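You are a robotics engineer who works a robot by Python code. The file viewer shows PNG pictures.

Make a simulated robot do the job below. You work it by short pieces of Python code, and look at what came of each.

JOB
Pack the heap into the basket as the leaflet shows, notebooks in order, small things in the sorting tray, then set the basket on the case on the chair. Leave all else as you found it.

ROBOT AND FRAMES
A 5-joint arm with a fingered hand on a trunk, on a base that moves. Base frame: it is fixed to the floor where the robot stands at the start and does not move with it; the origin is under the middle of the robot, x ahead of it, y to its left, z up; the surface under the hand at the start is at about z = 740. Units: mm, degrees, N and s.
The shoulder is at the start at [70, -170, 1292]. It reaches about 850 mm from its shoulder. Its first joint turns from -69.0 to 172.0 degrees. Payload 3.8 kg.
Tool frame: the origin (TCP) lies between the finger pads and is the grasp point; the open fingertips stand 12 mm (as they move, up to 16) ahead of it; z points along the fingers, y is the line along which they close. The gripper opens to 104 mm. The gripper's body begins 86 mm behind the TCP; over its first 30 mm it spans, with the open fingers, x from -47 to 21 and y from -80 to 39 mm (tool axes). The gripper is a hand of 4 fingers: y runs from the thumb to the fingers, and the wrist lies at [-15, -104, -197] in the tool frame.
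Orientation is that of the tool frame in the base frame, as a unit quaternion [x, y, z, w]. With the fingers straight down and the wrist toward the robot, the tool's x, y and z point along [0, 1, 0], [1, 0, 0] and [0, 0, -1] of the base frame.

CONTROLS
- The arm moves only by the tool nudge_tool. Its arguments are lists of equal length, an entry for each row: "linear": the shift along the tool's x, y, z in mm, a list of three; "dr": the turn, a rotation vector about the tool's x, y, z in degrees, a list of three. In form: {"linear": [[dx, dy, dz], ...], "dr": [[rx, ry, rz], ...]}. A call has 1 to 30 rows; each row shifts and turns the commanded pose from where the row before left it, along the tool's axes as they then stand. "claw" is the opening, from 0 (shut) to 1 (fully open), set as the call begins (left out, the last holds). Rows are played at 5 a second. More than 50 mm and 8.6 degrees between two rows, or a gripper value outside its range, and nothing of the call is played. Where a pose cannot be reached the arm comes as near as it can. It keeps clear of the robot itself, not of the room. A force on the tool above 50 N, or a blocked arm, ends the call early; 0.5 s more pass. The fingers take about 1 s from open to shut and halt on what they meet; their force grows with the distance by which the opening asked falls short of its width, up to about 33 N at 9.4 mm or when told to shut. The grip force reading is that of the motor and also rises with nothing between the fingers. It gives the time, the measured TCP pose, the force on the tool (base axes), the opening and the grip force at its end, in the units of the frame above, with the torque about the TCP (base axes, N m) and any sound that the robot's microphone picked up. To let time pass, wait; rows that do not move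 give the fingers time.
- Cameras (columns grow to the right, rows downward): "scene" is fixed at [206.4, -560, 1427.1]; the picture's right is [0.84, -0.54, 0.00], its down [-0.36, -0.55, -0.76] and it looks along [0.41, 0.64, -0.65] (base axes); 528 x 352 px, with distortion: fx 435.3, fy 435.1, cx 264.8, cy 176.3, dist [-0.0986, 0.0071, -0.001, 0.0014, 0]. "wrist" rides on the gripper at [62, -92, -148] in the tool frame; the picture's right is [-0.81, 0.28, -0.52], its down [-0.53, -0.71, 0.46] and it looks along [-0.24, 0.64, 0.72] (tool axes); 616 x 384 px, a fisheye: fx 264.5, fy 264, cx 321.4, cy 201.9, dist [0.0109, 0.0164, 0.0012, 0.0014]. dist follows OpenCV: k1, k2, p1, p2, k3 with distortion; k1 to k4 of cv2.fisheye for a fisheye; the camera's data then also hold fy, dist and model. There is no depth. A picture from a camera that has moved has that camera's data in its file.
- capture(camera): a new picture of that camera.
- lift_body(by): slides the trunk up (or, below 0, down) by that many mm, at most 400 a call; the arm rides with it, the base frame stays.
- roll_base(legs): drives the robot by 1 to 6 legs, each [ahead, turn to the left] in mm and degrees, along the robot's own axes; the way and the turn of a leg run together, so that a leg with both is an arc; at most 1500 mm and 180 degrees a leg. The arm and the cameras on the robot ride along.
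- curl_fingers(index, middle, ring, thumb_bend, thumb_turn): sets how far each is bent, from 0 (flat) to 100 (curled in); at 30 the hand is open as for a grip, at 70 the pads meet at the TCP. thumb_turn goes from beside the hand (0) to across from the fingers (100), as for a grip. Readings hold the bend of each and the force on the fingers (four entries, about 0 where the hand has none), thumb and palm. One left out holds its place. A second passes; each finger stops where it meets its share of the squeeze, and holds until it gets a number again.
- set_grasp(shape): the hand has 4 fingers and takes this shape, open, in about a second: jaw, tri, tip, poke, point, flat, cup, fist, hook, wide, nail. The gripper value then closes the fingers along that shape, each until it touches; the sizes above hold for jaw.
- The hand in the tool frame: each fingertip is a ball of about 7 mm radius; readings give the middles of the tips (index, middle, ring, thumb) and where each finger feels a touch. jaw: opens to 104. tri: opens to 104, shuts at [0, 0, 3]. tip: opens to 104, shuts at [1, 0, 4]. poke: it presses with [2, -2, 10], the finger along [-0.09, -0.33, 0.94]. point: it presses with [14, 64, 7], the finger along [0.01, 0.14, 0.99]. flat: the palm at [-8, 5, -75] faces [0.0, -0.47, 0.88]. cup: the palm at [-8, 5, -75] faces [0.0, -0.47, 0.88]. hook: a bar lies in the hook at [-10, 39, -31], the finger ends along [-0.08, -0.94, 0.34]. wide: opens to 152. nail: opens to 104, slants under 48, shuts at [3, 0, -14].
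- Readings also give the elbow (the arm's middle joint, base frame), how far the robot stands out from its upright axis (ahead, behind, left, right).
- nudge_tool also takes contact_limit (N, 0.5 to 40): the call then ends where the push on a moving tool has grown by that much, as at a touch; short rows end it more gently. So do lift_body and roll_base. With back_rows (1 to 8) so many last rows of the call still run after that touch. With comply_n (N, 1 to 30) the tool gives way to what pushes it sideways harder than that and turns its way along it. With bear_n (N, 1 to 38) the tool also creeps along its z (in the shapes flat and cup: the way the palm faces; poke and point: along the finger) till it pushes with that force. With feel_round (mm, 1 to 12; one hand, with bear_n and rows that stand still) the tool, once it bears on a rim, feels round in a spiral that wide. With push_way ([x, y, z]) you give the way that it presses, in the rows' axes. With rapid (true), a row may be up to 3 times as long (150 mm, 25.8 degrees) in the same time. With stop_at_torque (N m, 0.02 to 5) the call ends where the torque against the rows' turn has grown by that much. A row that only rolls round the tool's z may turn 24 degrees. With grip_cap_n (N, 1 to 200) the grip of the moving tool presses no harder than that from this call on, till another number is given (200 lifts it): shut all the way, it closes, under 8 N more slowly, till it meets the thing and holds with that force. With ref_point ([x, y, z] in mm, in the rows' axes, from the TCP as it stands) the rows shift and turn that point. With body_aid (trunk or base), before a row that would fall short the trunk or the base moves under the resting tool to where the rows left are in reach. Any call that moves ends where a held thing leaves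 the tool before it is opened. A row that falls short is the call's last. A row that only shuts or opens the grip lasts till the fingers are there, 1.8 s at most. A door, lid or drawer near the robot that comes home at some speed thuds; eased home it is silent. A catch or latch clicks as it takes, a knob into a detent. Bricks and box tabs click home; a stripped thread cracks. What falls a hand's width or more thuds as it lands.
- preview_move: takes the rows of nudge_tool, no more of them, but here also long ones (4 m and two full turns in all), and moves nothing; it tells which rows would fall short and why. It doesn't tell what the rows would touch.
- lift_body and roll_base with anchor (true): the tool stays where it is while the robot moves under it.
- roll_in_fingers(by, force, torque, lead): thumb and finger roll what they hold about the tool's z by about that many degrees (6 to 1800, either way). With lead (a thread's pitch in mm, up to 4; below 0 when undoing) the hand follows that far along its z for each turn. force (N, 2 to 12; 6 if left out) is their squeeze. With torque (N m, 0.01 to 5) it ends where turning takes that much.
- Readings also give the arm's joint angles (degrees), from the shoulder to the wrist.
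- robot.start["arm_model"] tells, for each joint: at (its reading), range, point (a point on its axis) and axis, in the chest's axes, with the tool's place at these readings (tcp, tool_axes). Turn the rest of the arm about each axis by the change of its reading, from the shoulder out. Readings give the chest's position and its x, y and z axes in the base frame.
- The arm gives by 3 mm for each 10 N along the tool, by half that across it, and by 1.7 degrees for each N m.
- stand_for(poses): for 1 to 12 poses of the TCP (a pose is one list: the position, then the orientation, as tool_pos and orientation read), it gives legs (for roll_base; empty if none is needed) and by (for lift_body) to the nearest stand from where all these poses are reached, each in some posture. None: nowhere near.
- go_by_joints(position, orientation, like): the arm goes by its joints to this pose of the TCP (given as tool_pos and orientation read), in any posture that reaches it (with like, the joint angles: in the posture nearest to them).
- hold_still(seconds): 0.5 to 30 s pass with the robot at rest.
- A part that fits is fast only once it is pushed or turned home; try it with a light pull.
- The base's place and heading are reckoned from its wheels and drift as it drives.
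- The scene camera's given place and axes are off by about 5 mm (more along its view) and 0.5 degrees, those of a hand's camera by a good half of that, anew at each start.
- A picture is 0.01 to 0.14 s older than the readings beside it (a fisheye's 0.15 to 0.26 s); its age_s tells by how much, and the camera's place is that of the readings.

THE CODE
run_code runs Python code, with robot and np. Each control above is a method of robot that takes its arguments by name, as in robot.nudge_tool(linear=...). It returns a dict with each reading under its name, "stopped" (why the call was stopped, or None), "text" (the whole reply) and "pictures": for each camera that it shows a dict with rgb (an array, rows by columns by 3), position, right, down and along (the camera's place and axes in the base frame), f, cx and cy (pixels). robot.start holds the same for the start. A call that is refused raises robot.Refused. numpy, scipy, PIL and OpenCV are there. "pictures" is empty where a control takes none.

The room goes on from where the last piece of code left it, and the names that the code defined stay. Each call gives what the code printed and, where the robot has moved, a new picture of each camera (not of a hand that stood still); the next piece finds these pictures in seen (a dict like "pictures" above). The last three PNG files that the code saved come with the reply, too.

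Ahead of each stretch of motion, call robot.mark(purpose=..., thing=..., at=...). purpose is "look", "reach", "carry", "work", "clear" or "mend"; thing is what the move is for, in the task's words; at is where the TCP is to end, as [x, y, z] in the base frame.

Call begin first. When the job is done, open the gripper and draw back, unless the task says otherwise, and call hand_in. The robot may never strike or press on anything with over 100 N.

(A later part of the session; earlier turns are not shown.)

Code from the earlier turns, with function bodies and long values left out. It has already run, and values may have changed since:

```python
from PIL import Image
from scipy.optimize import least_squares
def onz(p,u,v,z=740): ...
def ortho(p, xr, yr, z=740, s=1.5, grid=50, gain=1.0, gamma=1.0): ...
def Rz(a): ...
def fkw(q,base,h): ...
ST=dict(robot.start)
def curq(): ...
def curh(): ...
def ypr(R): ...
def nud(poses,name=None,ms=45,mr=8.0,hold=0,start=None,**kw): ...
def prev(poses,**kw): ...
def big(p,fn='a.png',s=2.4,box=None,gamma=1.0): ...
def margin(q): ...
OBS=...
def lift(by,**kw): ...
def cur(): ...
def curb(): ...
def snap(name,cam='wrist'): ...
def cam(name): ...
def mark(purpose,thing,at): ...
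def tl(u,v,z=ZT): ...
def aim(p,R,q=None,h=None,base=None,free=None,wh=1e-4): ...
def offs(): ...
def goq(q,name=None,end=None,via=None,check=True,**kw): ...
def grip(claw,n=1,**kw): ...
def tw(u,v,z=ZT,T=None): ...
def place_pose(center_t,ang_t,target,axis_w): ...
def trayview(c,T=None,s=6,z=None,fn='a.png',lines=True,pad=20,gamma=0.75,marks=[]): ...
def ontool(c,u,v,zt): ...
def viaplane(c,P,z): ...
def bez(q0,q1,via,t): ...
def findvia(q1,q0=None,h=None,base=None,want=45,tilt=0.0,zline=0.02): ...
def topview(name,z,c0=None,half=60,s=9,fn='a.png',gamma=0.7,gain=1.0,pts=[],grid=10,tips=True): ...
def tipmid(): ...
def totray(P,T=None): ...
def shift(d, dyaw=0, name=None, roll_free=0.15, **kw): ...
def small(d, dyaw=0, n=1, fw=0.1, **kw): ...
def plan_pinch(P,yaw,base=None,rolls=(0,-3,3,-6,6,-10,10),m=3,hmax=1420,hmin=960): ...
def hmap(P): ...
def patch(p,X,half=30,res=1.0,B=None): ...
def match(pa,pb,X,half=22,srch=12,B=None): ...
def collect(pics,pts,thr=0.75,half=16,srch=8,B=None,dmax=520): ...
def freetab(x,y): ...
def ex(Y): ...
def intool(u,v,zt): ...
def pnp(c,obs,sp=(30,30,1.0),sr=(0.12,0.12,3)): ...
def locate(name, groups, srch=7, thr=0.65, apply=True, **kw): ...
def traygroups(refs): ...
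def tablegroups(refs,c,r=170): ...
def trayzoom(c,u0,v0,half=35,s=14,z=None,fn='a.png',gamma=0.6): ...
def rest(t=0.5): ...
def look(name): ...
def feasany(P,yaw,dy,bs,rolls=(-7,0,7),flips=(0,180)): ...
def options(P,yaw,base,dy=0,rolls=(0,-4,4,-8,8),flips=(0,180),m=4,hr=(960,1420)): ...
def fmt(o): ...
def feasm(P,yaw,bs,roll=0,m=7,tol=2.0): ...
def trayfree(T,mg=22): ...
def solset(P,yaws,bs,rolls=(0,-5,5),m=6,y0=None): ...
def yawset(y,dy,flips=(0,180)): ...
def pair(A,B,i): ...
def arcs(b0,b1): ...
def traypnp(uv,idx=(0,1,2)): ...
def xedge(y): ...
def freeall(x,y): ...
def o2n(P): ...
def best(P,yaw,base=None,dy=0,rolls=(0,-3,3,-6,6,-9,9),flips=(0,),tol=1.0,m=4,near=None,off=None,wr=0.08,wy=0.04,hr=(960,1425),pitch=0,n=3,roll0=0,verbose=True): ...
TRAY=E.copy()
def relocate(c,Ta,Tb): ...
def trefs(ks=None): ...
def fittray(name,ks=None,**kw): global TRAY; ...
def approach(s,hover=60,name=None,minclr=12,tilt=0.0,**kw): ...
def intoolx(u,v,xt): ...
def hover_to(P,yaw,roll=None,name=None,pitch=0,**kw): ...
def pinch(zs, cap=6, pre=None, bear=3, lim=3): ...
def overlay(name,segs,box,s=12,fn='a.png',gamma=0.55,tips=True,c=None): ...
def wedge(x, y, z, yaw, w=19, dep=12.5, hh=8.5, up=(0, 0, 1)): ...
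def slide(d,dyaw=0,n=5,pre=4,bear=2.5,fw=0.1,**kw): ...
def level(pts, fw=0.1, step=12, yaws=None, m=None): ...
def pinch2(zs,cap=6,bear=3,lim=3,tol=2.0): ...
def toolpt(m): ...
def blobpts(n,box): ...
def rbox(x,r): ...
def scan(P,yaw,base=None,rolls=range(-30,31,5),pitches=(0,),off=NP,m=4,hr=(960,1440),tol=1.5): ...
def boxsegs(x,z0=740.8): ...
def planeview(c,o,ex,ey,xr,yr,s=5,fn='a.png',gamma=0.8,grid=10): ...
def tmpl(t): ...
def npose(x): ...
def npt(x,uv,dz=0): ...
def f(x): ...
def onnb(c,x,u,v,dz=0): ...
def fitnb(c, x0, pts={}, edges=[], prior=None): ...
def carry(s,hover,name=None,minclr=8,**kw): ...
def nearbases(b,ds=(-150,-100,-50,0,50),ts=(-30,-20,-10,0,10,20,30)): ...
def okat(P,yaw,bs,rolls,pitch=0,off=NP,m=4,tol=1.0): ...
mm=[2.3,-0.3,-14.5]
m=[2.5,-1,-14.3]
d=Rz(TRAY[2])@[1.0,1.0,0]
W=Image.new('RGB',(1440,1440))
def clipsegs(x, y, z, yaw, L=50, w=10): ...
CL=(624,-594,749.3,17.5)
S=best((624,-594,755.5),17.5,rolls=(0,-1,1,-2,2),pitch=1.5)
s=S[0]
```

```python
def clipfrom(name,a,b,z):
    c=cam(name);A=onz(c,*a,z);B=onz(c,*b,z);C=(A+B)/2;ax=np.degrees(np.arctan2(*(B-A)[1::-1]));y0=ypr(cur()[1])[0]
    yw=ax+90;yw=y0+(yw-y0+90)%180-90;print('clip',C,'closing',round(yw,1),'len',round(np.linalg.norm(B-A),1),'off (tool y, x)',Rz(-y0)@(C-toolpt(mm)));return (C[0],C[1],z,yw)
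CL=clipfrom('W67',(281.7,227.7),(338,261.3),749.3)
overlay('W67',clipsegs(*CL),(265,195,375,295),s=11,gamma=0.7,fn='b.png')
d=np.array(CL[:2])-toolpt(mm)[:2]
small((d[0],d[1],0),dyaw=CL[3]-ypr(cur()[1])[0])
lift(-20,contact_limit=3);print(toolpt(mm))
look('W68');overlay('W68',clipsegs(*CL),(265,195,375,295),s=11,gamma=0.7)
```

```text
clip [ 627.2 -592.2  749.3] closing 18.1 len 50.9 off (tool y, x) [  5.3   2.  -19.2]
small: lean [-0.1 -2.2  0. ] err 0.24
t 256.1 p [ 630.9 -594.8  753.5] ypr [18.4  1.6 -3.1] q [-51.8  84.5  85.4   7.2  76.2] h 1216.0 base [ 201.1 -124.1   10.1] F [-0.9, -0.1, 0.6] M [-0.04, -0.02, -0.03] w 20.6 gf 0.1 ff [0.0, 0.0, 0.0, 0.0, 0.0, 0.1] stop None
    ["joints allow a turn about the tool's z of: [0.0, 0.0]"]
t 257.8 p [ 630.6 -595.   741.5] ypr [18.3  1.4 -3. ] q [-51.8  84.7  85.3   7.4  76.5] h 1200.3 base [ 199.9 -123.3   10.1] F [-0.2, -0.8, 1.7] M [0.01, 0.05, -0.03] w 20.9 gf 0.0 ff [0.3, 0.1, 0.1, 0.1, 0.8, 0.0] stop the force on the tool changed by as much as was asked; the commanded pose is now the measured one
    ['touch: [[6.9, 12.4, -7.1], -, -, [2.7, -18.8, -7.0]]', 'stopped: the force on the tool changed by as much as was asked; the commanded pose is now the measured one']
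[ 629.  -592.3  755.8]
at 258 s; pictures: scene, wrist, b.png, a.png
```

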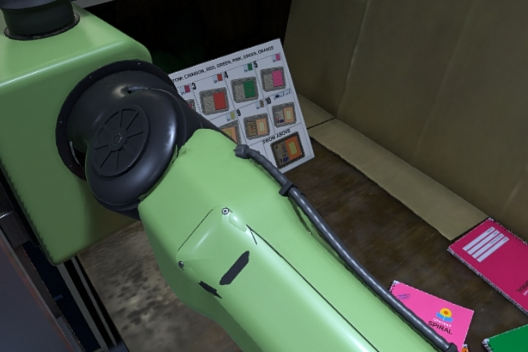

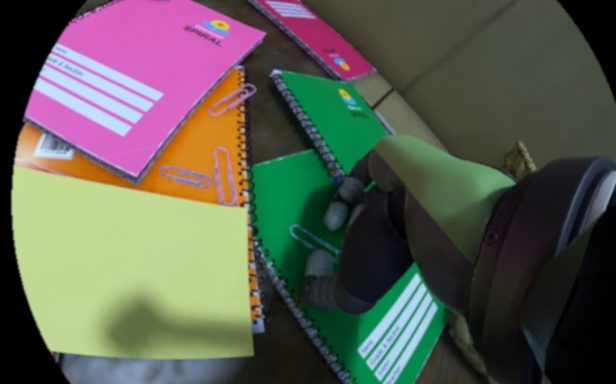

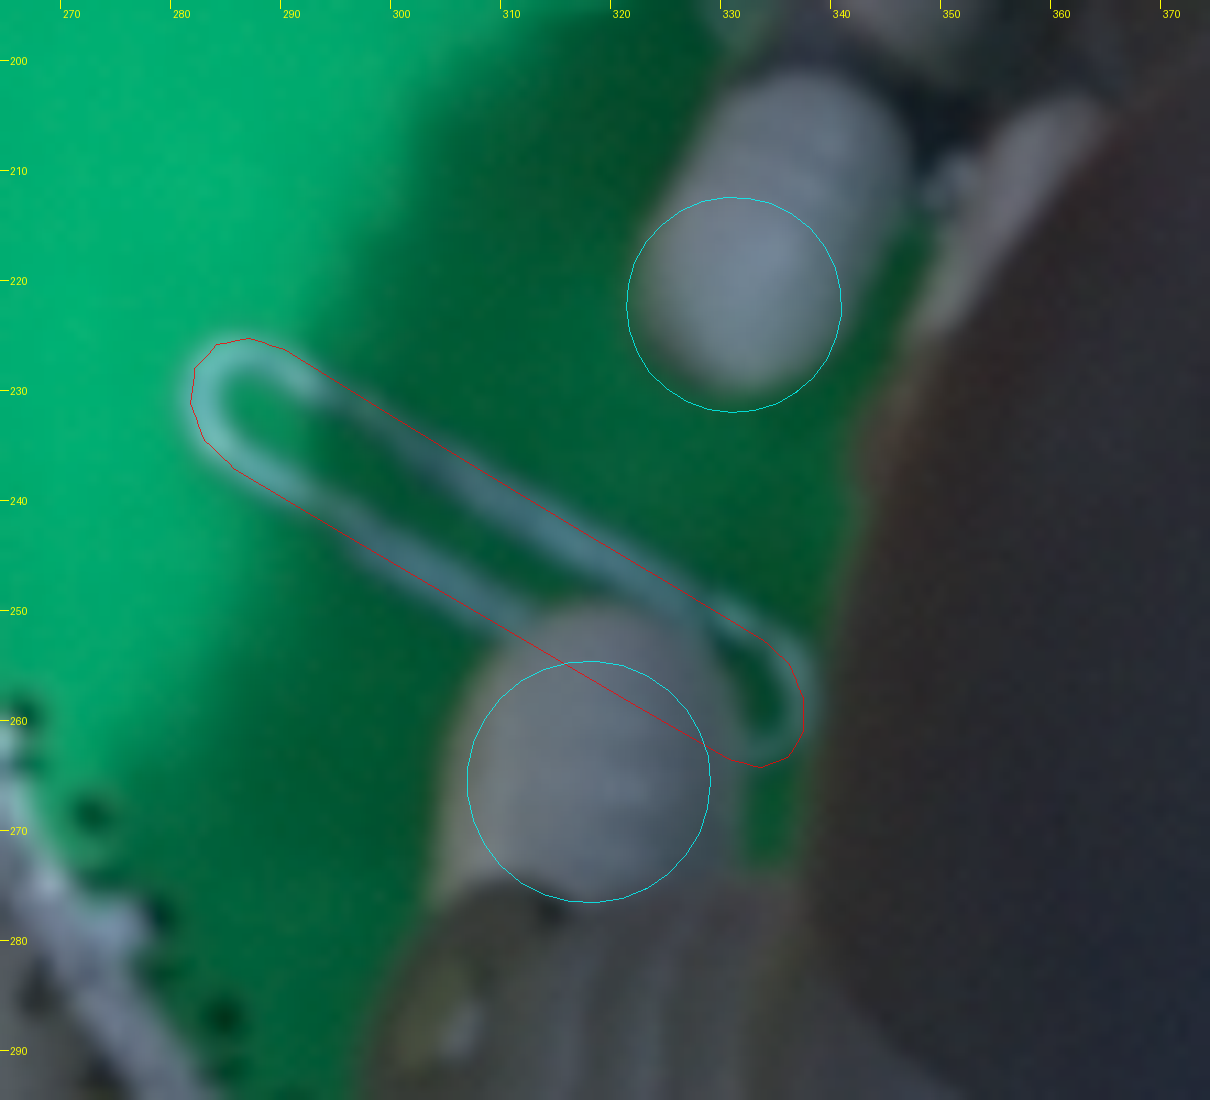

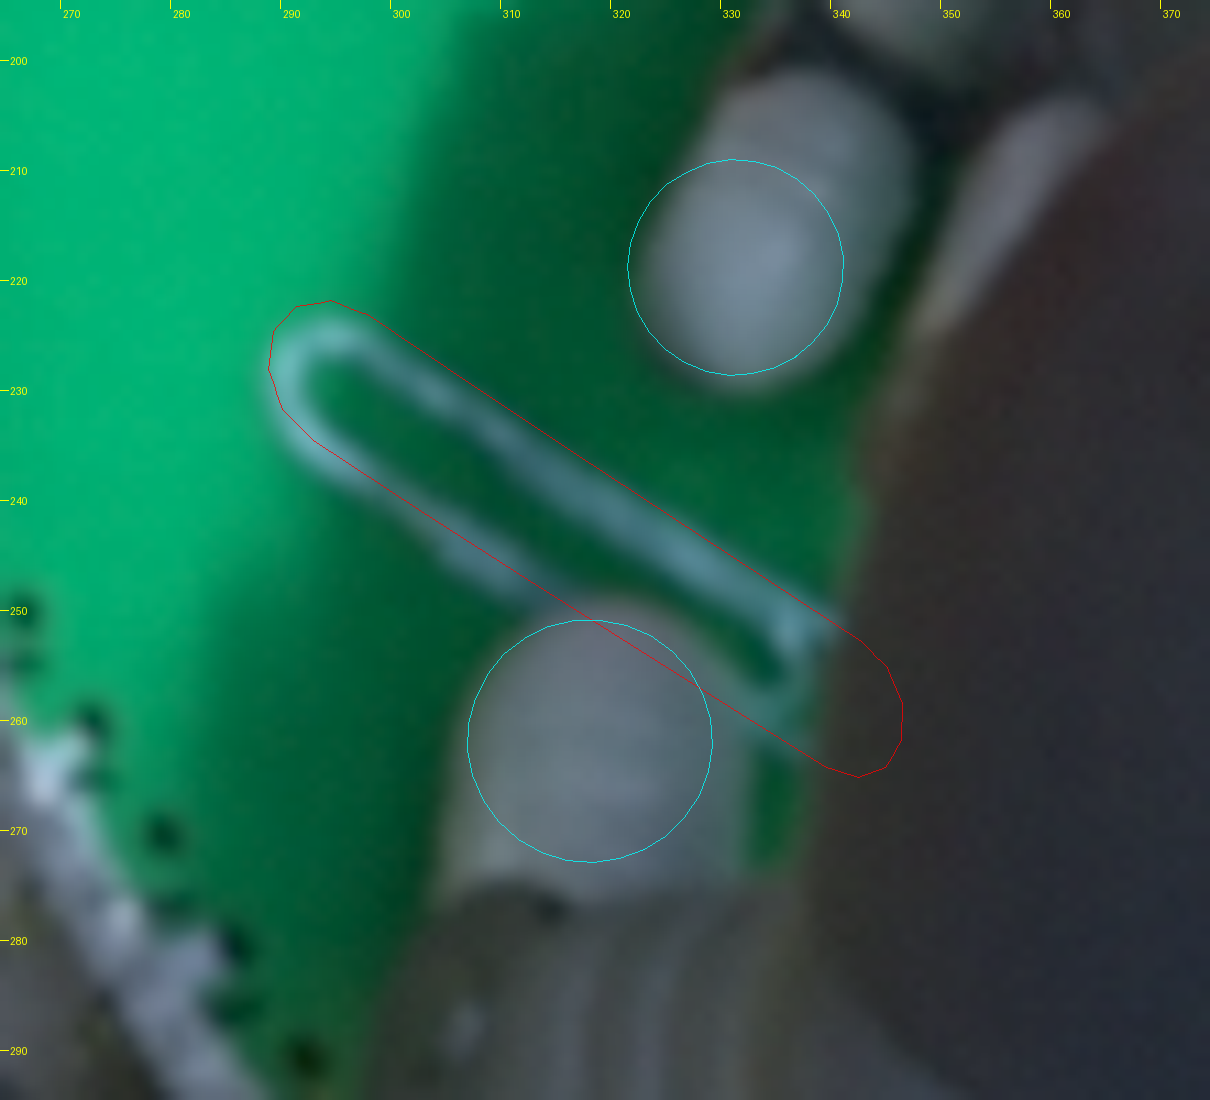

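```python
grip(0.20,n=2,bear_n=3)
grip(0,n=4,grip_cap_n=5,bear_n=3)
snap('W69a')
mark('carry','large paper clip',tw(126,82,763))
lift(22);look('W69')
W=Image.new('RGB',(1440,720))
for i,n in enumerate(('W69a','W69')): W.paste(big(cam(n),'x.png',s=8,box=(275,200,365,290),gamma=0.6),(720*i,0))
W.save('x.png')
for yw in (-45,-55,-65): best(tw(126,82,777),yw,rolls=(0,-3,3,-6,6,9))
```

```text
t 259.2 p [ 630.4 -594.7  741.4] ypr [18.2  1.5 -2.9] q [-51.7  84.6  85.3   7.4  76.4] h 1200.2 base [ 199.8 -123.2   10.1] F [0.2, -0.2, 2.8] M [0.04, -0.03, -0.01] w 21.6 gf 0.0 ff [1.2, 0.0, 0.1, 0.0, 0.8, 0.0] stop None
    ['mean force: [0.08, -0.12, 2.99]', 'touch: [[6.3, 13.2, -6.8], -, -, [1.7, -19.2, -7.5]]', "joints allow a turn about the tool's z of: [0.0, 0.0]"]
t 260.5 p [ 630.6 -594.7  741.3] ypr [18.2  1.5 -3. ] q [-51.7  84.7  85.4   7.4  76.5] h 1200.2 base [ 199.9 -123.2   10.1] F [-0.9, 0.1, 4.7] M [0.02, 0.01, -0.05] w 5.6 gf 4.7 ff [4.2, 0.0, 0.1, 0.0, 4.2, 0.1] stop None
    ['mean force: [-0.07, 0.0, 2.67]', 'touch: [[5.3, 3.2, -8.7], -, -, [0.2, -9.1, -8.4]]', "joints allow a turn about the tool's z of: [0.0, 0.0]"]
t 261.5 p [ 630.5 -596.7  754.4] ypr [18.4  1.6 -2.9] q [-51.7  84.5  85.4   7.4  76.3] h 1216.8 base [ 200.8 -124.8   10.1] F [-0.2, -0.5, -0.2] M [0.03, 0.02, -0.02] w 0.0 gf 4.9 ff [0.0, 0.1, 0.1, 0.1, 0.1, 0.0] stop the held thing left the tool; the commanded pose is now the measured one
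    ['stopped: the held thing left the tool; the commanded pose is now the measured one']
   1.0 yaw -45(+0) roll 0 h 1292 m 12 q [-53, 68, 71, -13, 114] err 0.2
   1.4 yaw -55(+0) roll 6 h 1292 m 12 q [-53, 68, 71, -14, 125] err 0.1
   2.1 yaw -65(+0) roll 9 h 1284 m 9 q [-57, 70, 75, -21, 138] err 0.2
at 262 s; pictures: scene, wrist, x.png
```

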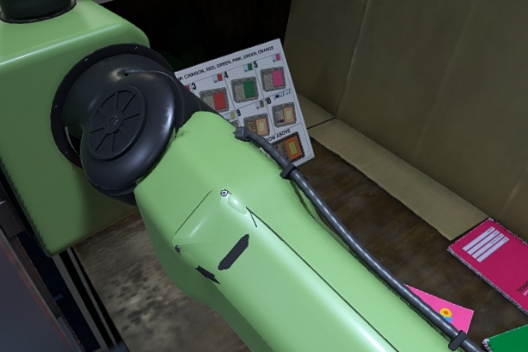

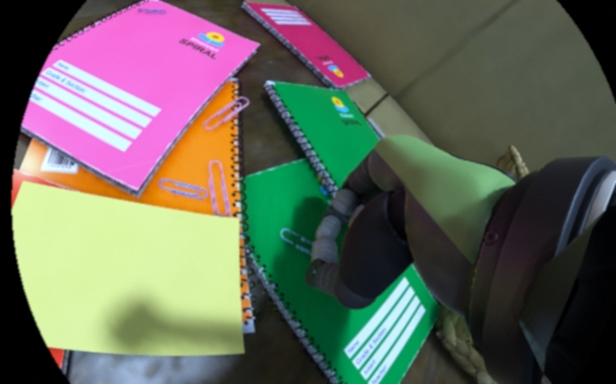

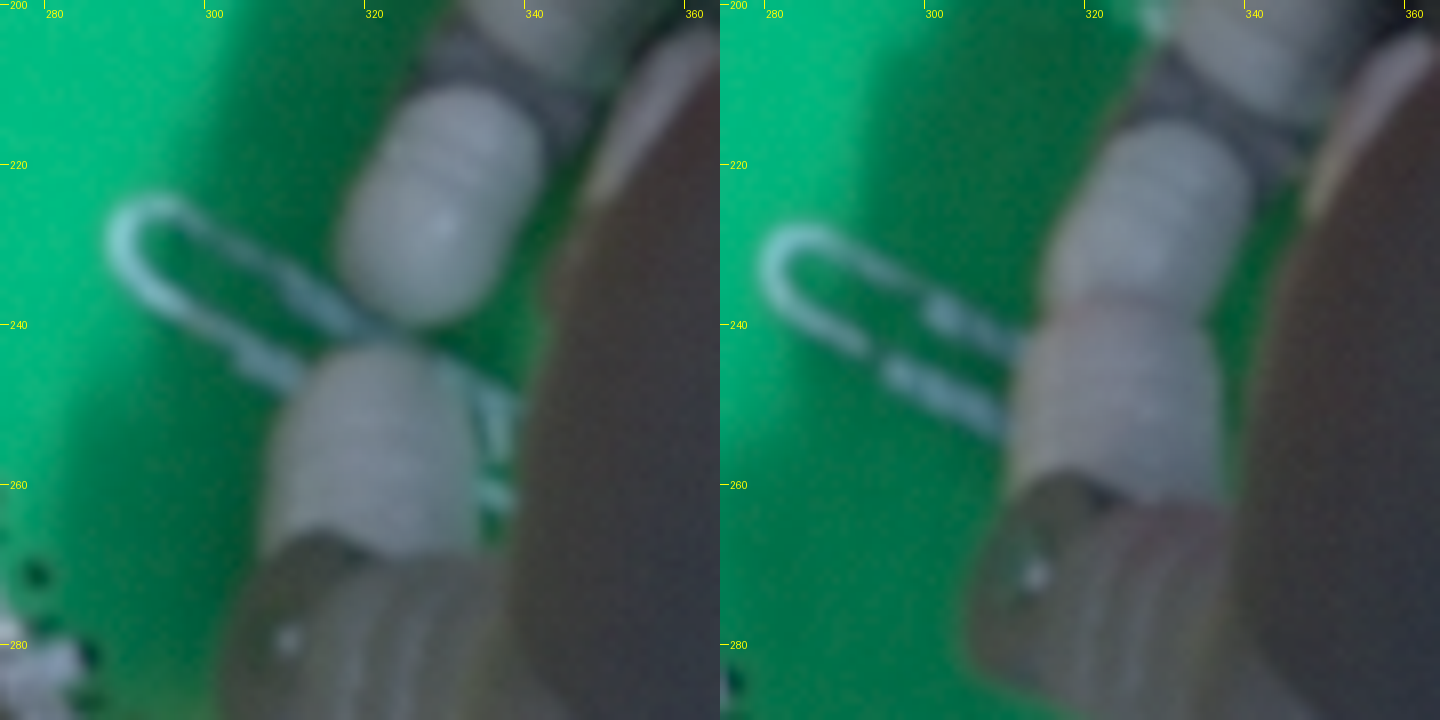

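```python
topview('W69',749.3,half=35,s=14,fn='a.png',gamma=0.7,grid=5)
for ro in (-15,-12,-9,9,12,15): best((626,-592,755.5),26,rolls=(0,),roll0=ro,pitch=1,tol=1.5)
```

```text
tips [ 632.5 -591.4  768.3] [ 621.7 -594.5  769.9] mid [ 627.1 -593.   769.1]
   0.9 yaw 26(+0) roll -15 h 1216 m 18 q [-49, 80, 89, -1, 58] err 0.2
   1.0 yaw 26(+0) roll -12 h 1212 m 16 q [-50, 82, 88, 2, 62] err 0.1
at 262 s; pictures: a.png
```

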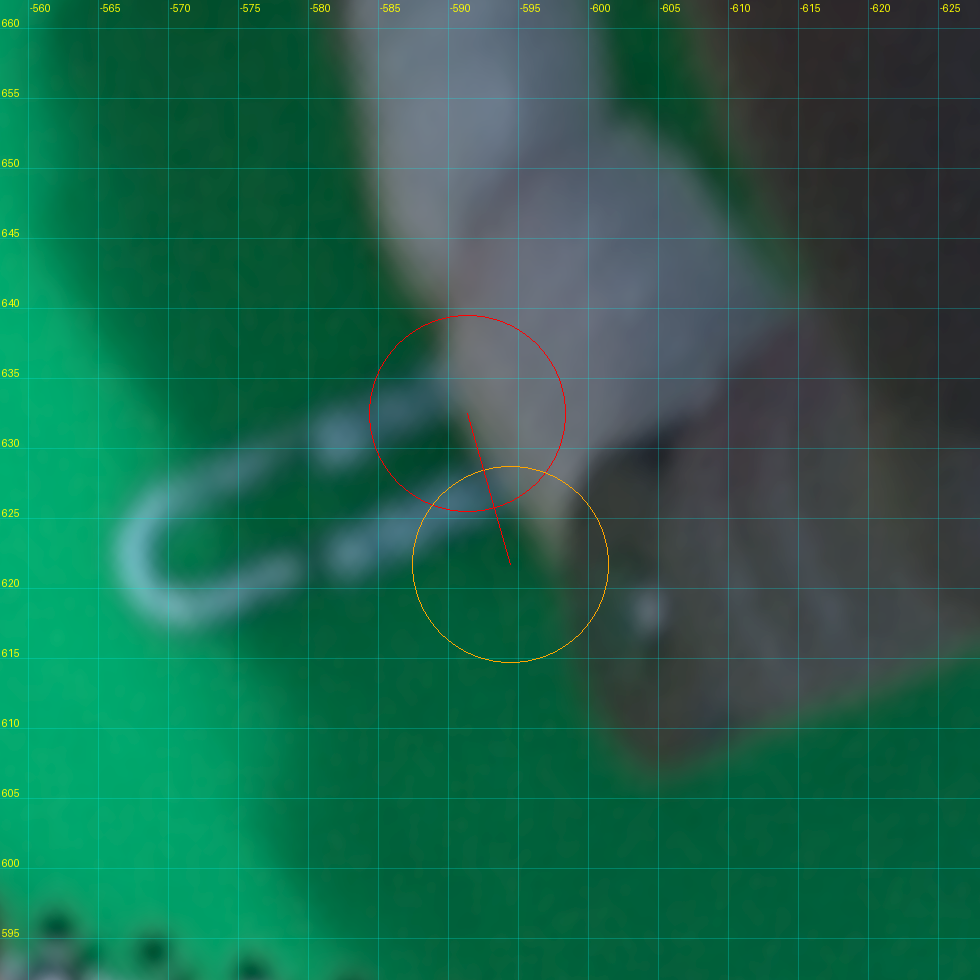

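```python
CL=(630.2,-590,749.3,20.4)
P=np.array([CL[0],CL[1],755.5])+Rz(20.4)@[1.0,-2.5,0]
mark('mend','large paper clip',P-[0,0,14])
S=best(P,20.4,rolls=(0,-1,1),roll0=-12,pitch=0.7);s=S[0]
need=s['h']+10-curh()
if need>2: lift(need)
goq(s['q'],claw=0.20)
if abs(toolpt(mm)[2]-765)>5: lift(765-toolpt(mm)[2])
look('W70');print(toolpt(mm));overlay('W70',clipsegs(*CL),(265,195,375,295),s=11,gamma=0.7)
```

```text
0.4 yaw 20(+0) roll -13 h 1208 m 15 q [-50, 82, 91, -5, 66] err 0.0
t 262.9 p [ 634.1 -596.3  751.6] ypr [ 20.3   0.5 -13.1] q [-50.2  82.5  91.   -5.   66.5] h 1216.3 base [ 200.2 -122.6   10.1] F [-0.7, 0.0, 0.0] M [-0.01, 0.01, -0.01] w 21.1 gf 0.0 ff [0.0, 0.0, 0.1, 0.0, 0.0, 0.0] stop None
    ["joints allow a turn about the tool's z of: [0.0, 0.0]"]
[ 631.7 -591.5  765.1]
at 263 s; pictures: scene, wrist, a.png
```

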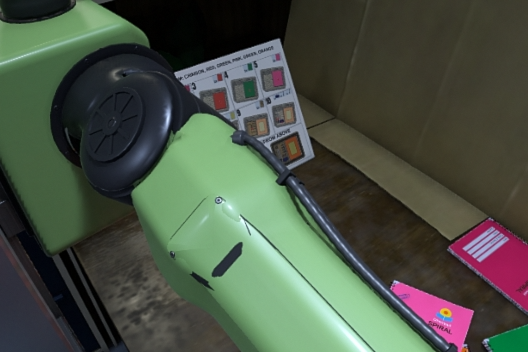

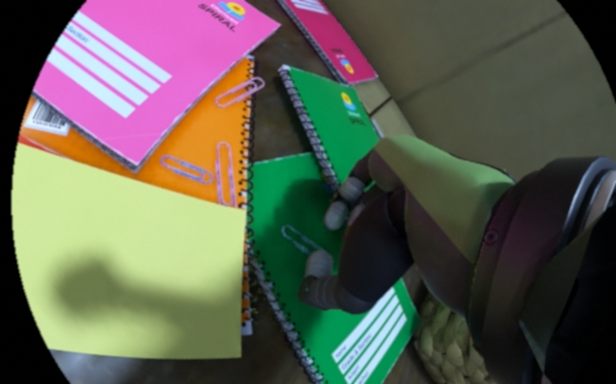

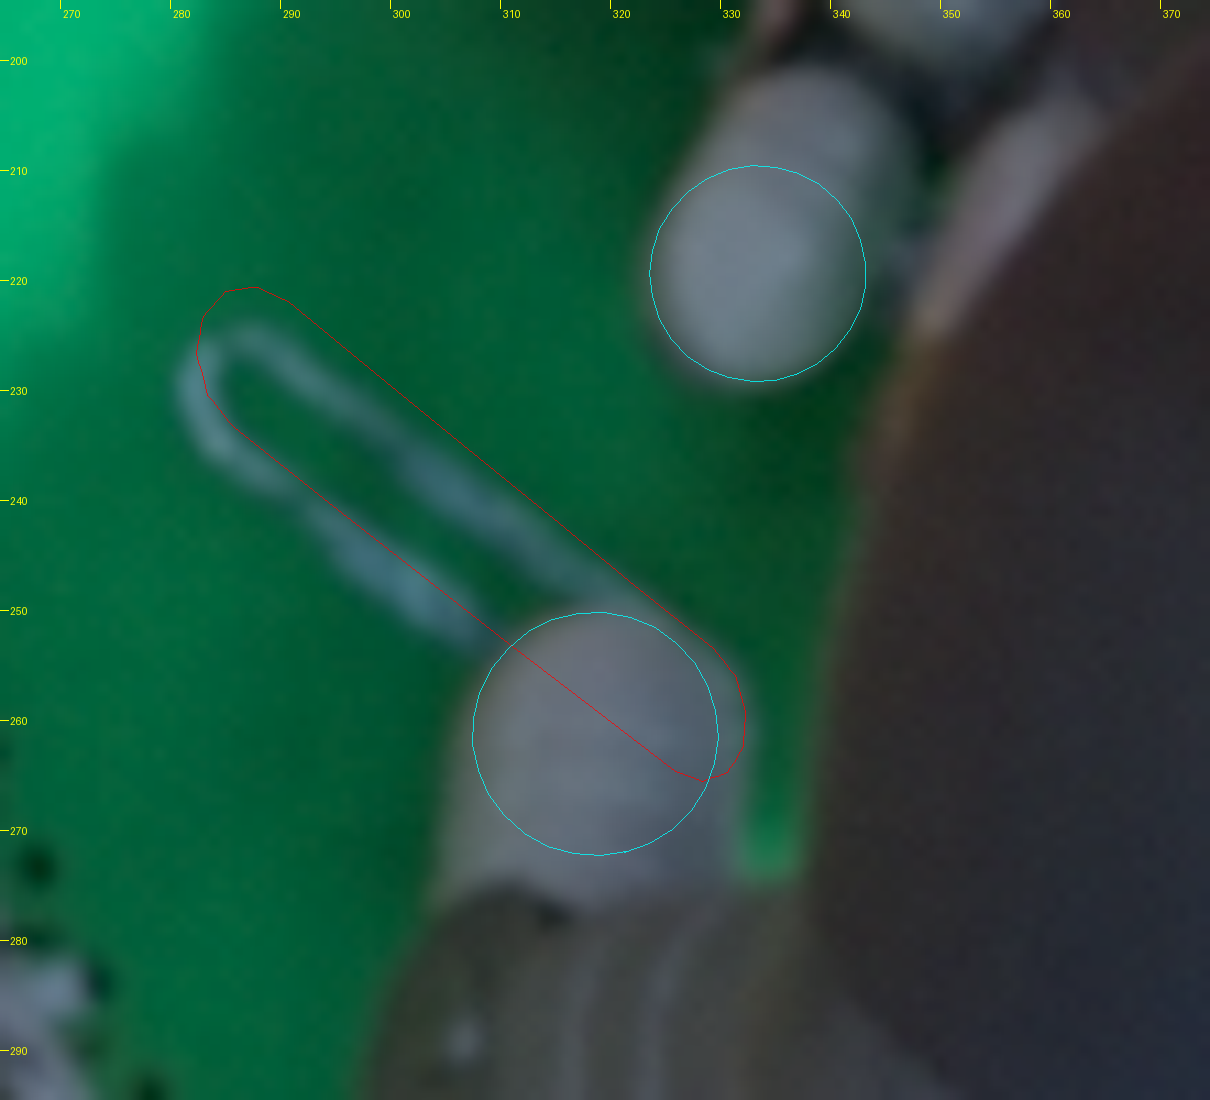

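```python
lift(-16,contact_limit=4);print(toolpt(mm))
grip(0.20,n=3,bear_n=6)
grip(0,n=5,grip_cap_n=8,bear_n=6)
snap('W71a')
lift(14,contact_limit=30);look('W71')
W=Image.new('RGB',(1440,720))
for i,n in enumerate(('W71a','W71')): W.paste(big(cam(n),'x.png',s=8,box=(275,200,365,290),gamma=0.6),(720*i,0))
W.save('x.png')
```

```text
t 264.9 p [ 636.2 -595.9  742.2] ypr [ 20.3   0.6 -13. ] q [-50.2  82.8  90.9  -4.9  66.8] h 1207.2 base [ 199.6 -124.    10.1] F [1.1, -0.2, 1.3] M [0.01, 0.0, -0.02] w 21.3 gf 0.1 ff [1.6, 0.0, 0.0, 0.0, 0.0, 0.0] stop the force on the tool changed by as much as was asked; the commanded pose is now the measured one
    ['touch: [[6.8, 13.9, -7.0], -, -, -]', 'stopped: the force on the tool changed by as much as was asked; the commanded pose is now the measured one']
[ 633.9 -590.8  755.8]
t 265.4 p [ 635.9 -595.7  742.1] ypr [ 20.3   0.6 -13. ] q [-50.2  82.7  90.9  -4.8  66.7] h 1207.2 base [ 199.5 -123.8   10.1] F [1.7, 0.8, 5.8] M [0.04, -0.06, -0.01] w 21.3 gf 0.1 ff [4.0, 0.0, 0.0, 0.0, 1.0, 0.0] stop None
    ['mean force: [-0.05, 0.3, 2.88]', 'touch: [[6.1, 13.7, -7.1], -, -, [8.0, -12.8, -8.0]]', "out of reach, approached as far as the arm can: row 2 (row 2: the arm can't take that pose from this posture; short by 0.0 mm and 0.0 degrees)", "joints allow a turn about the tool's z of: [10.0, 0.0]"]
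t 266.9 p [ 635.3 -595.5  741.2] ypr [ 20.3   0.6 -13. ] q [-50.2  82.7  90.9  -4.8  66.7] h 1207.1 base [ 199.3 -123.6   10.1] F [1.5, 0.8, 4.6] M [0.02, -0.02, 0.01] w 5.5 gf 7.5 ff [8.1, 0.0, 0.1, 0.0, 7.2, 0.1] stop None
    ['mean force: [0.97, 0.24, 5.36]', 'touch: [[4.3, 3.8, -8.3], -, -, [4.1, -7.2, -7.9]]', "out of reach, approached as far as the arm can: row 5 (row 5: the arm can't take that pose from this posture; short by 0.0 mm and 0.0 degrees)", "joints allow a turn about the tool's z of: [0.0, 0.0]"]
t 268.2 p [ 634.1 -596.9  745.1] ypr [ 20.3   0.6 -13. ] q [-50.2  82.4  90.9  -4.9  66.5] h 1210.9 base [ 201.  -123.1   10.1] F [0.5, 0.2, 1.2] M [-0.01, -0.04, 0.0] w 0.0 gf 7.2 ff [0.1, 0.1, 0.0, 0.0, 0.0, 0.0] stop the held thing left the tool; the commanded pose is now the measured one
    ['stopped: the held thing left the tool; the commanded pose is now the measured one']
at 269 s; pictures: scene, wrist, x.png
```

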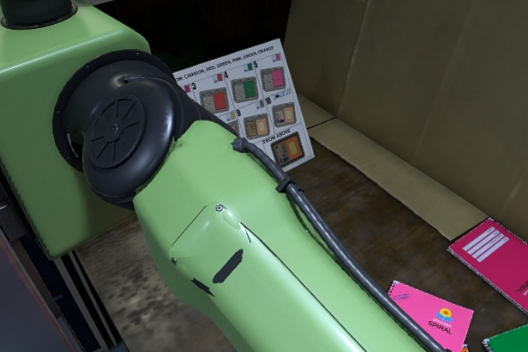

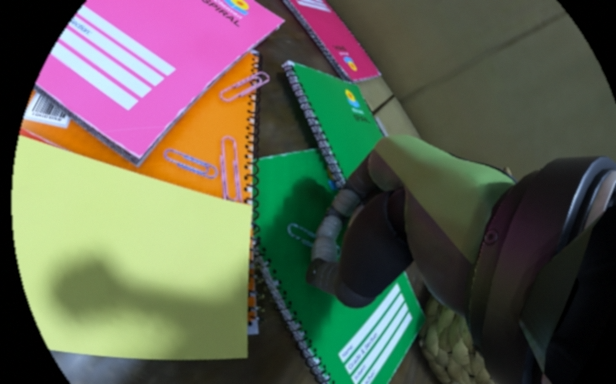

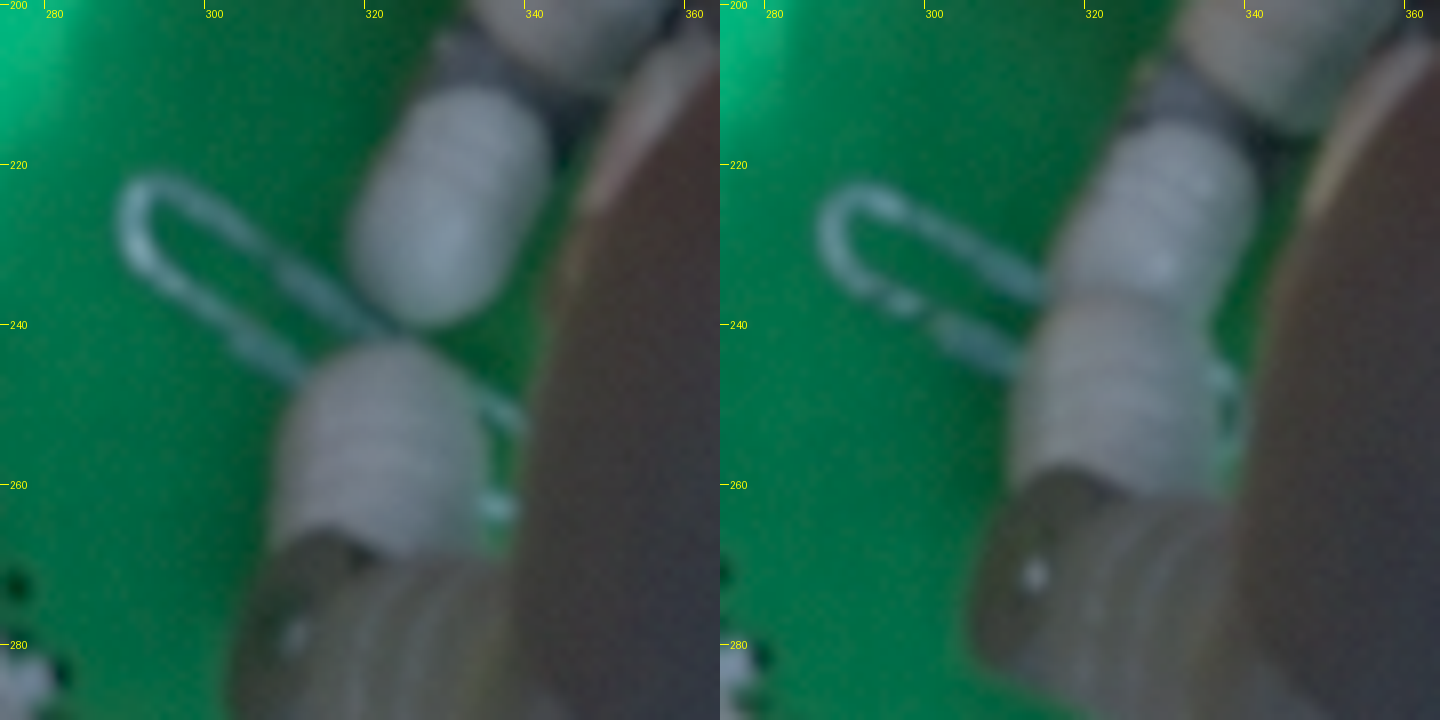

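```python
print(onz(cam('W60'),309,9,865),onz(cam('W60'),407,57,864.4))
topview('W71',749.3,half=35,s=14,fn='a.png',gamma=0.7,grid=5)
W=Image.new('RGB',(1500,1000))
for i,n in enumerate(('W64','W70')): W.paste(ortho(cam(n),(530,730),(-790,-640),z=748.7,s=5,grid=10,gamma=0.8),(750*i,0))
W.save('b.png')
```

```text
[ 662.2 -742.4  865. ] [  666.3 -1010.8   864.4]
tips [ 635.1 -588.4  757.8] [ 624.4 -593.2  759.2] mid [ 629.8 -590.8  758.5]
at 269 s; pictures: a.png, b.png
```

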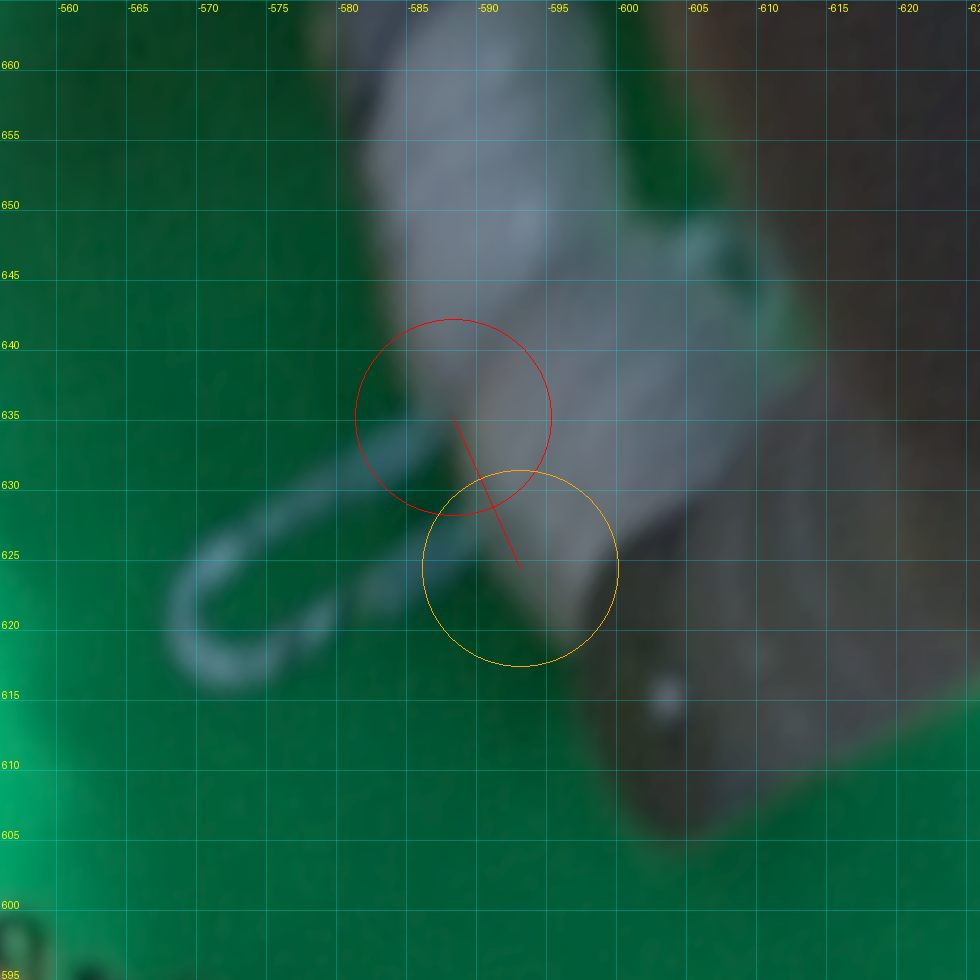

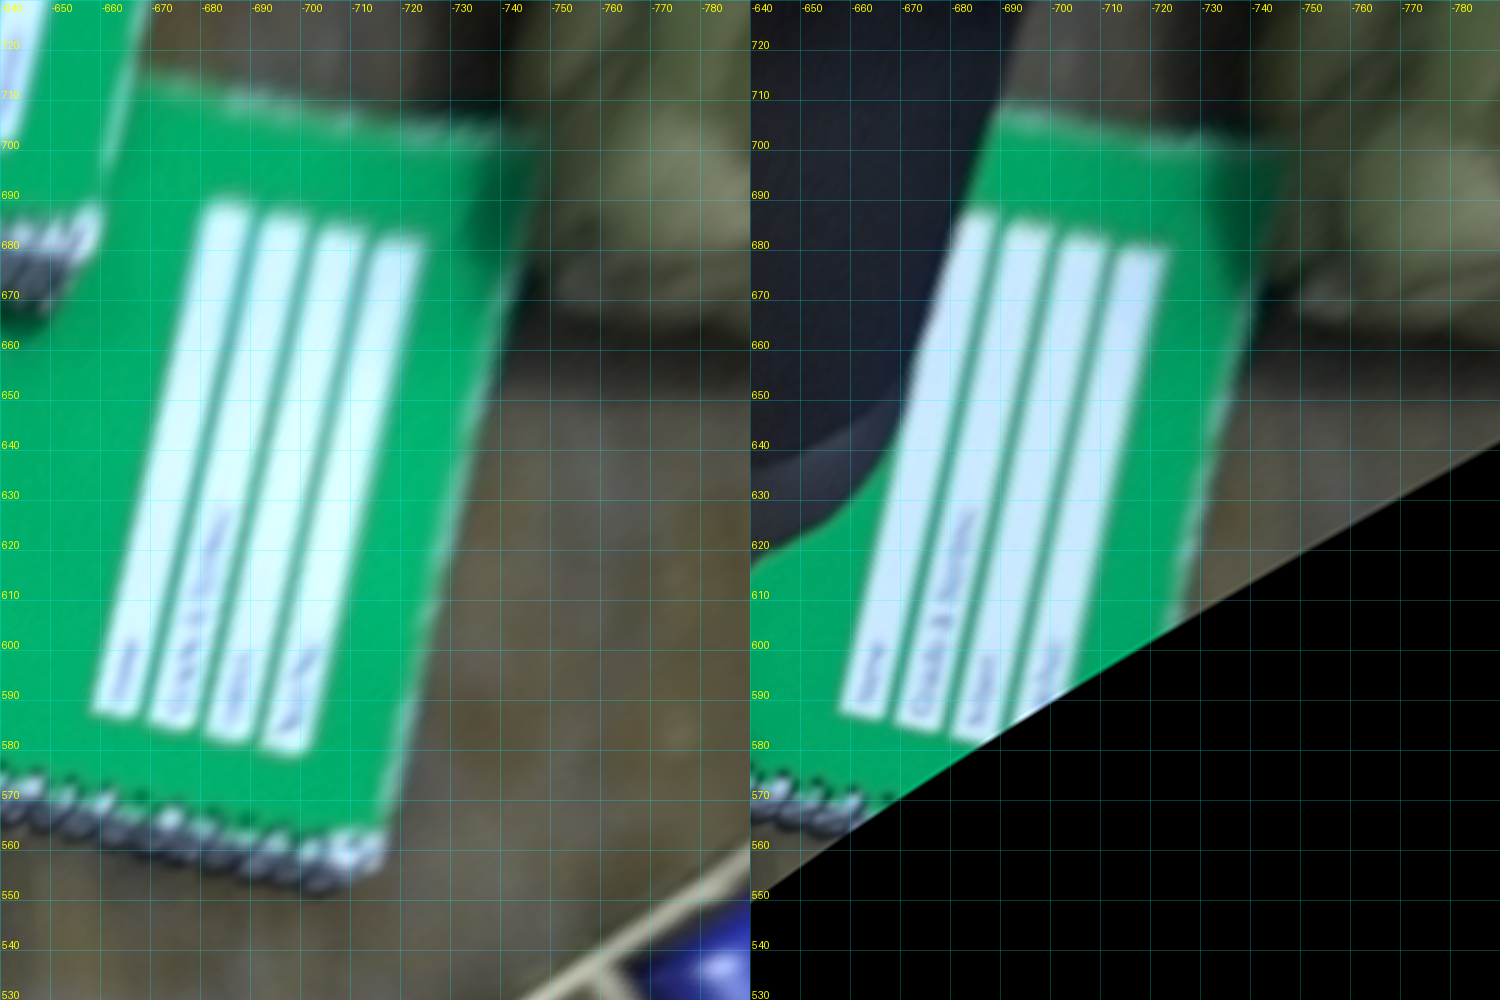

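```python
OBS['basket']=(648,1010,-1015,-722,874)
z=757.0;ms_=[3.3,-1.3,-14.2]
A=np.array([632.5,-589.7,z]);Bt=np.array([593.8,-715.7,z])
ps=level([A,A+(Bt-A)*0.33,A+(Bt-A)*0.66,Bt],yaws=[0,-14.7,-29.4,-44.6],m=ms_,step=10)
prev(ps)
best((590,-731.5,752.5),-13.3,rolls=(0,-3,3,-6,6,-9,9))
```

```text
to [ 632.5 -589.7  757. ] q [-49.   80.8  92.6  -8.8  63. ] ypr [ 20.3   0.7 -15.9] err 0.76
  to [ 619.7 -631.3  757. ] q [-52.1  83.   82.9   1.1  84. ] ypr [ 5.7  0.4 -4.1] err 1.57
  to [ 607.  -672.9  757. ] q [-52.2  81.1  74.9   6.2  98.2] ypr [-8.9  0.3  3.4] err 2.52
  to [ 593.8 -715.7  757. ] q [-62.7  89.9  83.3 -23.2 112.4] ypr [-24.3   0.6 -13.5] err 0.09
18 would fall short: row 13, 14, 18 (row 13: the arm can't take that pose from this posture; short by 9.0 mm and 3.0 degrees; another posture of the arm reaches the last pose; with body_aid the robot looks for a place from which the rows are in reach)
   0.9 yaw -13(+0) roll 6 h 1196 m 14 q [-52, 80, 62, 18, 102] err 0.0
at 269 s; pictures: scene, wrist
```

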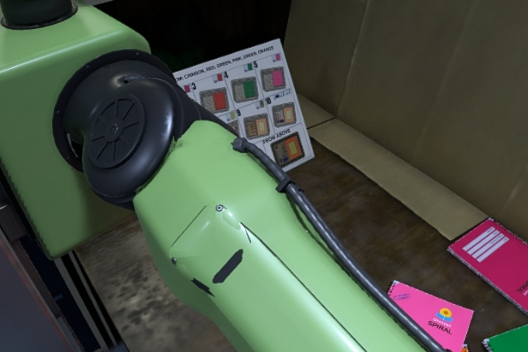

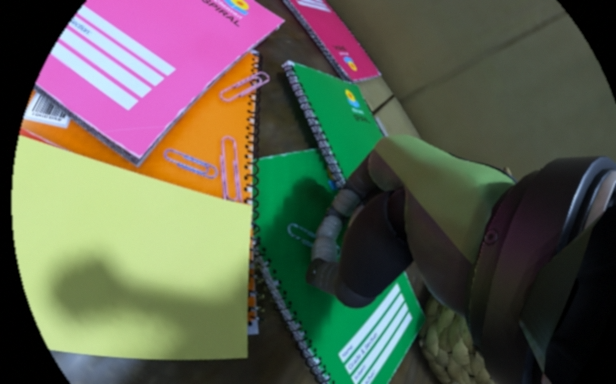

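```python
def track(pts,yaws,m,pitch=None,roll=None,wp=0.8,wr=0.05,wy=0.6,ws=0.5,h=None,q0=None,base=None,verbose=True,mg=2):
    # joint path that takes the tool point m through pts (trunk fixed); returns measured-frame poses
    first=q0 is None;h=curh() if h is None else h;q0=curq() if first else q0;base=curb() if base is None else base
    pts=np.array(pts,float);N=len(pts);m=np.array(m,float)
    a=fkw(q0,base,h)
    if first: s_=cur();o=s_[0]-fkw(q0,base,curh())[0];e0=s_[1]@a[1].T
    else: o=np.zeros(3);e0=np.eye(3)
    y0=ypr(e0@a[1]);pitch=np.full(N,y0[1]) if pitch is None else np.broadcast_to(pitch,N);roll=np.full(N,y0[2]) if roll is None else np.broadcast_to(roll,N)
    def one(q,i):
        p,R=fkw(q,base,h);R=e0@R;e=ypr(R)
        return np.r_[(p+o+R@m-pts[i])*3,((e[0]-yaws[i]+180)%360-180)*wy,(e[1]-pitch[i])*wp,(e[2]-roll[i])*wr,max(0,mg-margin(q))*5]
    Q=[];q=q0.copy()
    for i in range(N):
        qp=q;q=least_squares(lambda x:np.r_[one(x,i),(x-qp)*0.15],qp).x;Q.append(q)
    def f(x):
        Q=np.vstack([q0,x.reshape(N,5)]);return np.concatenate([one(Q[i+1],i) for i in range(N)]+[(np.diff(Q,2,axis=0)*ws).ravel(),(np.diff(Q,axis=0)*0.05).ravel()])
    if N>1:
        from scipy.sparse import lil_matrix
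        Sp=lil_matrix((7*N+5*(N-1)+5*N,5*N),dtype=int)
        for i in range(N): Sp[7*i:7*i+7,5*i:5*i+5]=1
        for i in range(N-1): Sp[7*N+5*i:7*N+5*i+5,max(0,5*(i-1)):5*(i+2)]=1
        for i in range(N): Sp[7*N+5*(N-1)+5*i:7*N+5*(N-1)+5*i+5,max(0,5*(i-1)):5*(i+1)]=1
        Q=least_squares(f,np.ravel(Q),jac_sparsity=Sp,max_nfev=60).x.reshape(N,5)
    out=[]
    for i in range(N):
        p,R=fkw(Q[i],base,h);R=e0@R;out.append((p+o,R))
        if verbose and (i%3==0 or i==N-1): print('  ',i,'q',np.round(Q[i]),'ypr',ypr(R),'err',round(np.linalg.norm(p+o+R@m-pts[i]),2))
    return out,np.array(Q)
N=14;t=np.linspace(0,1,N);te=t*t*(3-2*t)*0.5+t*0.5
ps,Q=track(A+(Bt-A)*te[:,None],20.3-44.6*te,ms_,pitch=1,roll=-13+16*te)
prev(ps)
```

```text
0 q [-49.  80.  91.  -5.  66.] ypr [ 18.9   2.3 -12.1] err 0.32
   3 q [-51.  83.  86.   1.  77.] ypr [12.5  1.1 -6.6] err 0.01
   6 q [-52.  82.  78.   8.  91.] ypr [0.2 0.9 2.1] err 0.01
   9 q [-50.  79.  70.  12. 102.] ypr [-12.3   0.9   8.9] err 0.0
   12 q [-49.  76.  65.  15. 109.] ypr [-22.    0.9  13.4] err 0.0
   13 q [-48.  75.  64.  15. 111.] ypr [-24.4   1.   14.8] err 0.0
14 every row is in reach
at 269 s; pictures: scene, wrist
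```

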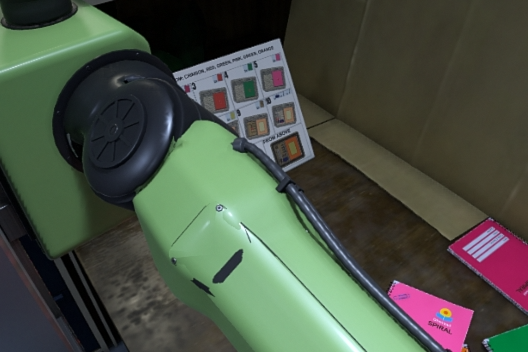

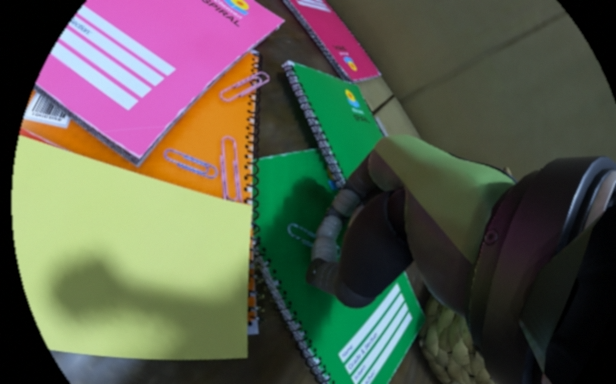

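```python
mark('work','large paper clip',Bt-[0,0,14])
p1_,Q=track([[A[0],A[1],toolpt(ms_)[2]+0.5]],[20.3],ms_,pitch=1.5);nud(p1_)
lift(-7,contact_limit=3.5);print(toolpt(ms_))
z=toolpt(ms_)[2]-(0.6 if ST['force'][2]<2.5 else 0)
A2=np.r_[toolpt(ms_)[:2],z];B2_=np.r_[Bt[:2],z];y0=ypr(cur()[1])[0]
ps,Q=track(A2+(B2_-A2)*te[:,None],y0-44.6*te,ms_,pitch=1,roll=-13+16*te)
r=nud(ps);print(toolpt(ms_))
look('W72');topview('W72',749.3,half=45,s=11,fn='a.png',gamma=0.7,grid=5)
```

```text
0 q [-49.  82.  91.  -5.  66.] ypr [ 20.2   1.4 -12.8] err 0.0
t 269.4 p [ 637.  -596.1  745.1] ypr [ 20.2   1.4 -13. ] q [-49.4  81.7  90.7  -4.5  65.9] h 1211.1 base [ 200.8 -122.8   10.1] F [0.0, 0.3, 0.0] M [-0.02, -0.02, 0.04] w 0.0 gf 8.4 ff [0.0, 0.0, 0.1, 0.0, 0.0, 0.0] stop None
    ["joints allow a turn about the tool's z of: [0.0, 0.0]"]
t 270.5 p [ 637.5 -594.8  744.1] ypr [ 20.4   1.4 -13. ] q [-49.3  81.7  90.6  -4.4  65.9] h 1208.9 base [ 200.3 -124.3   10.1] F [0.7, -1.5, 1.0] M [-0.01, 0.01, 0.01] w 0.0 gf 8.4 ff [0.0, 0.0, 0.1, 0.0, 0.0, 0.0] stop the force on the tool changed by as much as was asked; the commanded pose is now the measured one
    ['stopped: the force on the tool changed by as much as was asked; the commanded pose is now the measured one']
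[ 633.7 -589.4  757.2]
   0 q [-49.  81.  90.  -4.  67.] ypr [ 19.4   2.  -11.8] err 0.18
   3 q [-51.  83.  85.   2.  78.] ypr [12.5  1.1 -5.5] err 0.01
   6 q [-52.  82.  77.  10.  92.] ypr [0.3 0.9 3.1] err 0.0
   9 q [-50.  79.  70.  14. 102.] ypr [-12.2   0.9   9.8] err 0.0
   12 q [-48.  76.  64.  16. 110.] ypr [-21.9   0.9  14.4] err 0.0
   13 q [-48.  75.  63.  17. 111.] ypr [-24.3   0.9  15.8] err 0.0
t 273.6 p [ 595.7 -716.   742.3] ypr [-24.2   0.9  15.8] q [-47.8  75.3  62.8  17.4 111. ] h 1208.7 base [ 200.3 -124.4   10.1] F [1.0, 0.1, -0.5] M [0.0, -0.03, -0.01] w 0.0 gf 8.0 ff [0.1, 0.0, 0.0, 0.1, 0.0, 0.0] stop None
    ["joints allow a turn about the tool's z of: [0.0, 0.0]"]
[ 594.  -716.   756.8]
tips [ 598.5 -716.9  757.4] [ 588.4 -713.7  757.5] mid [ 593.4 -715.3  757.4]
at 274 s; pictures: scene, wrist, a.png
```

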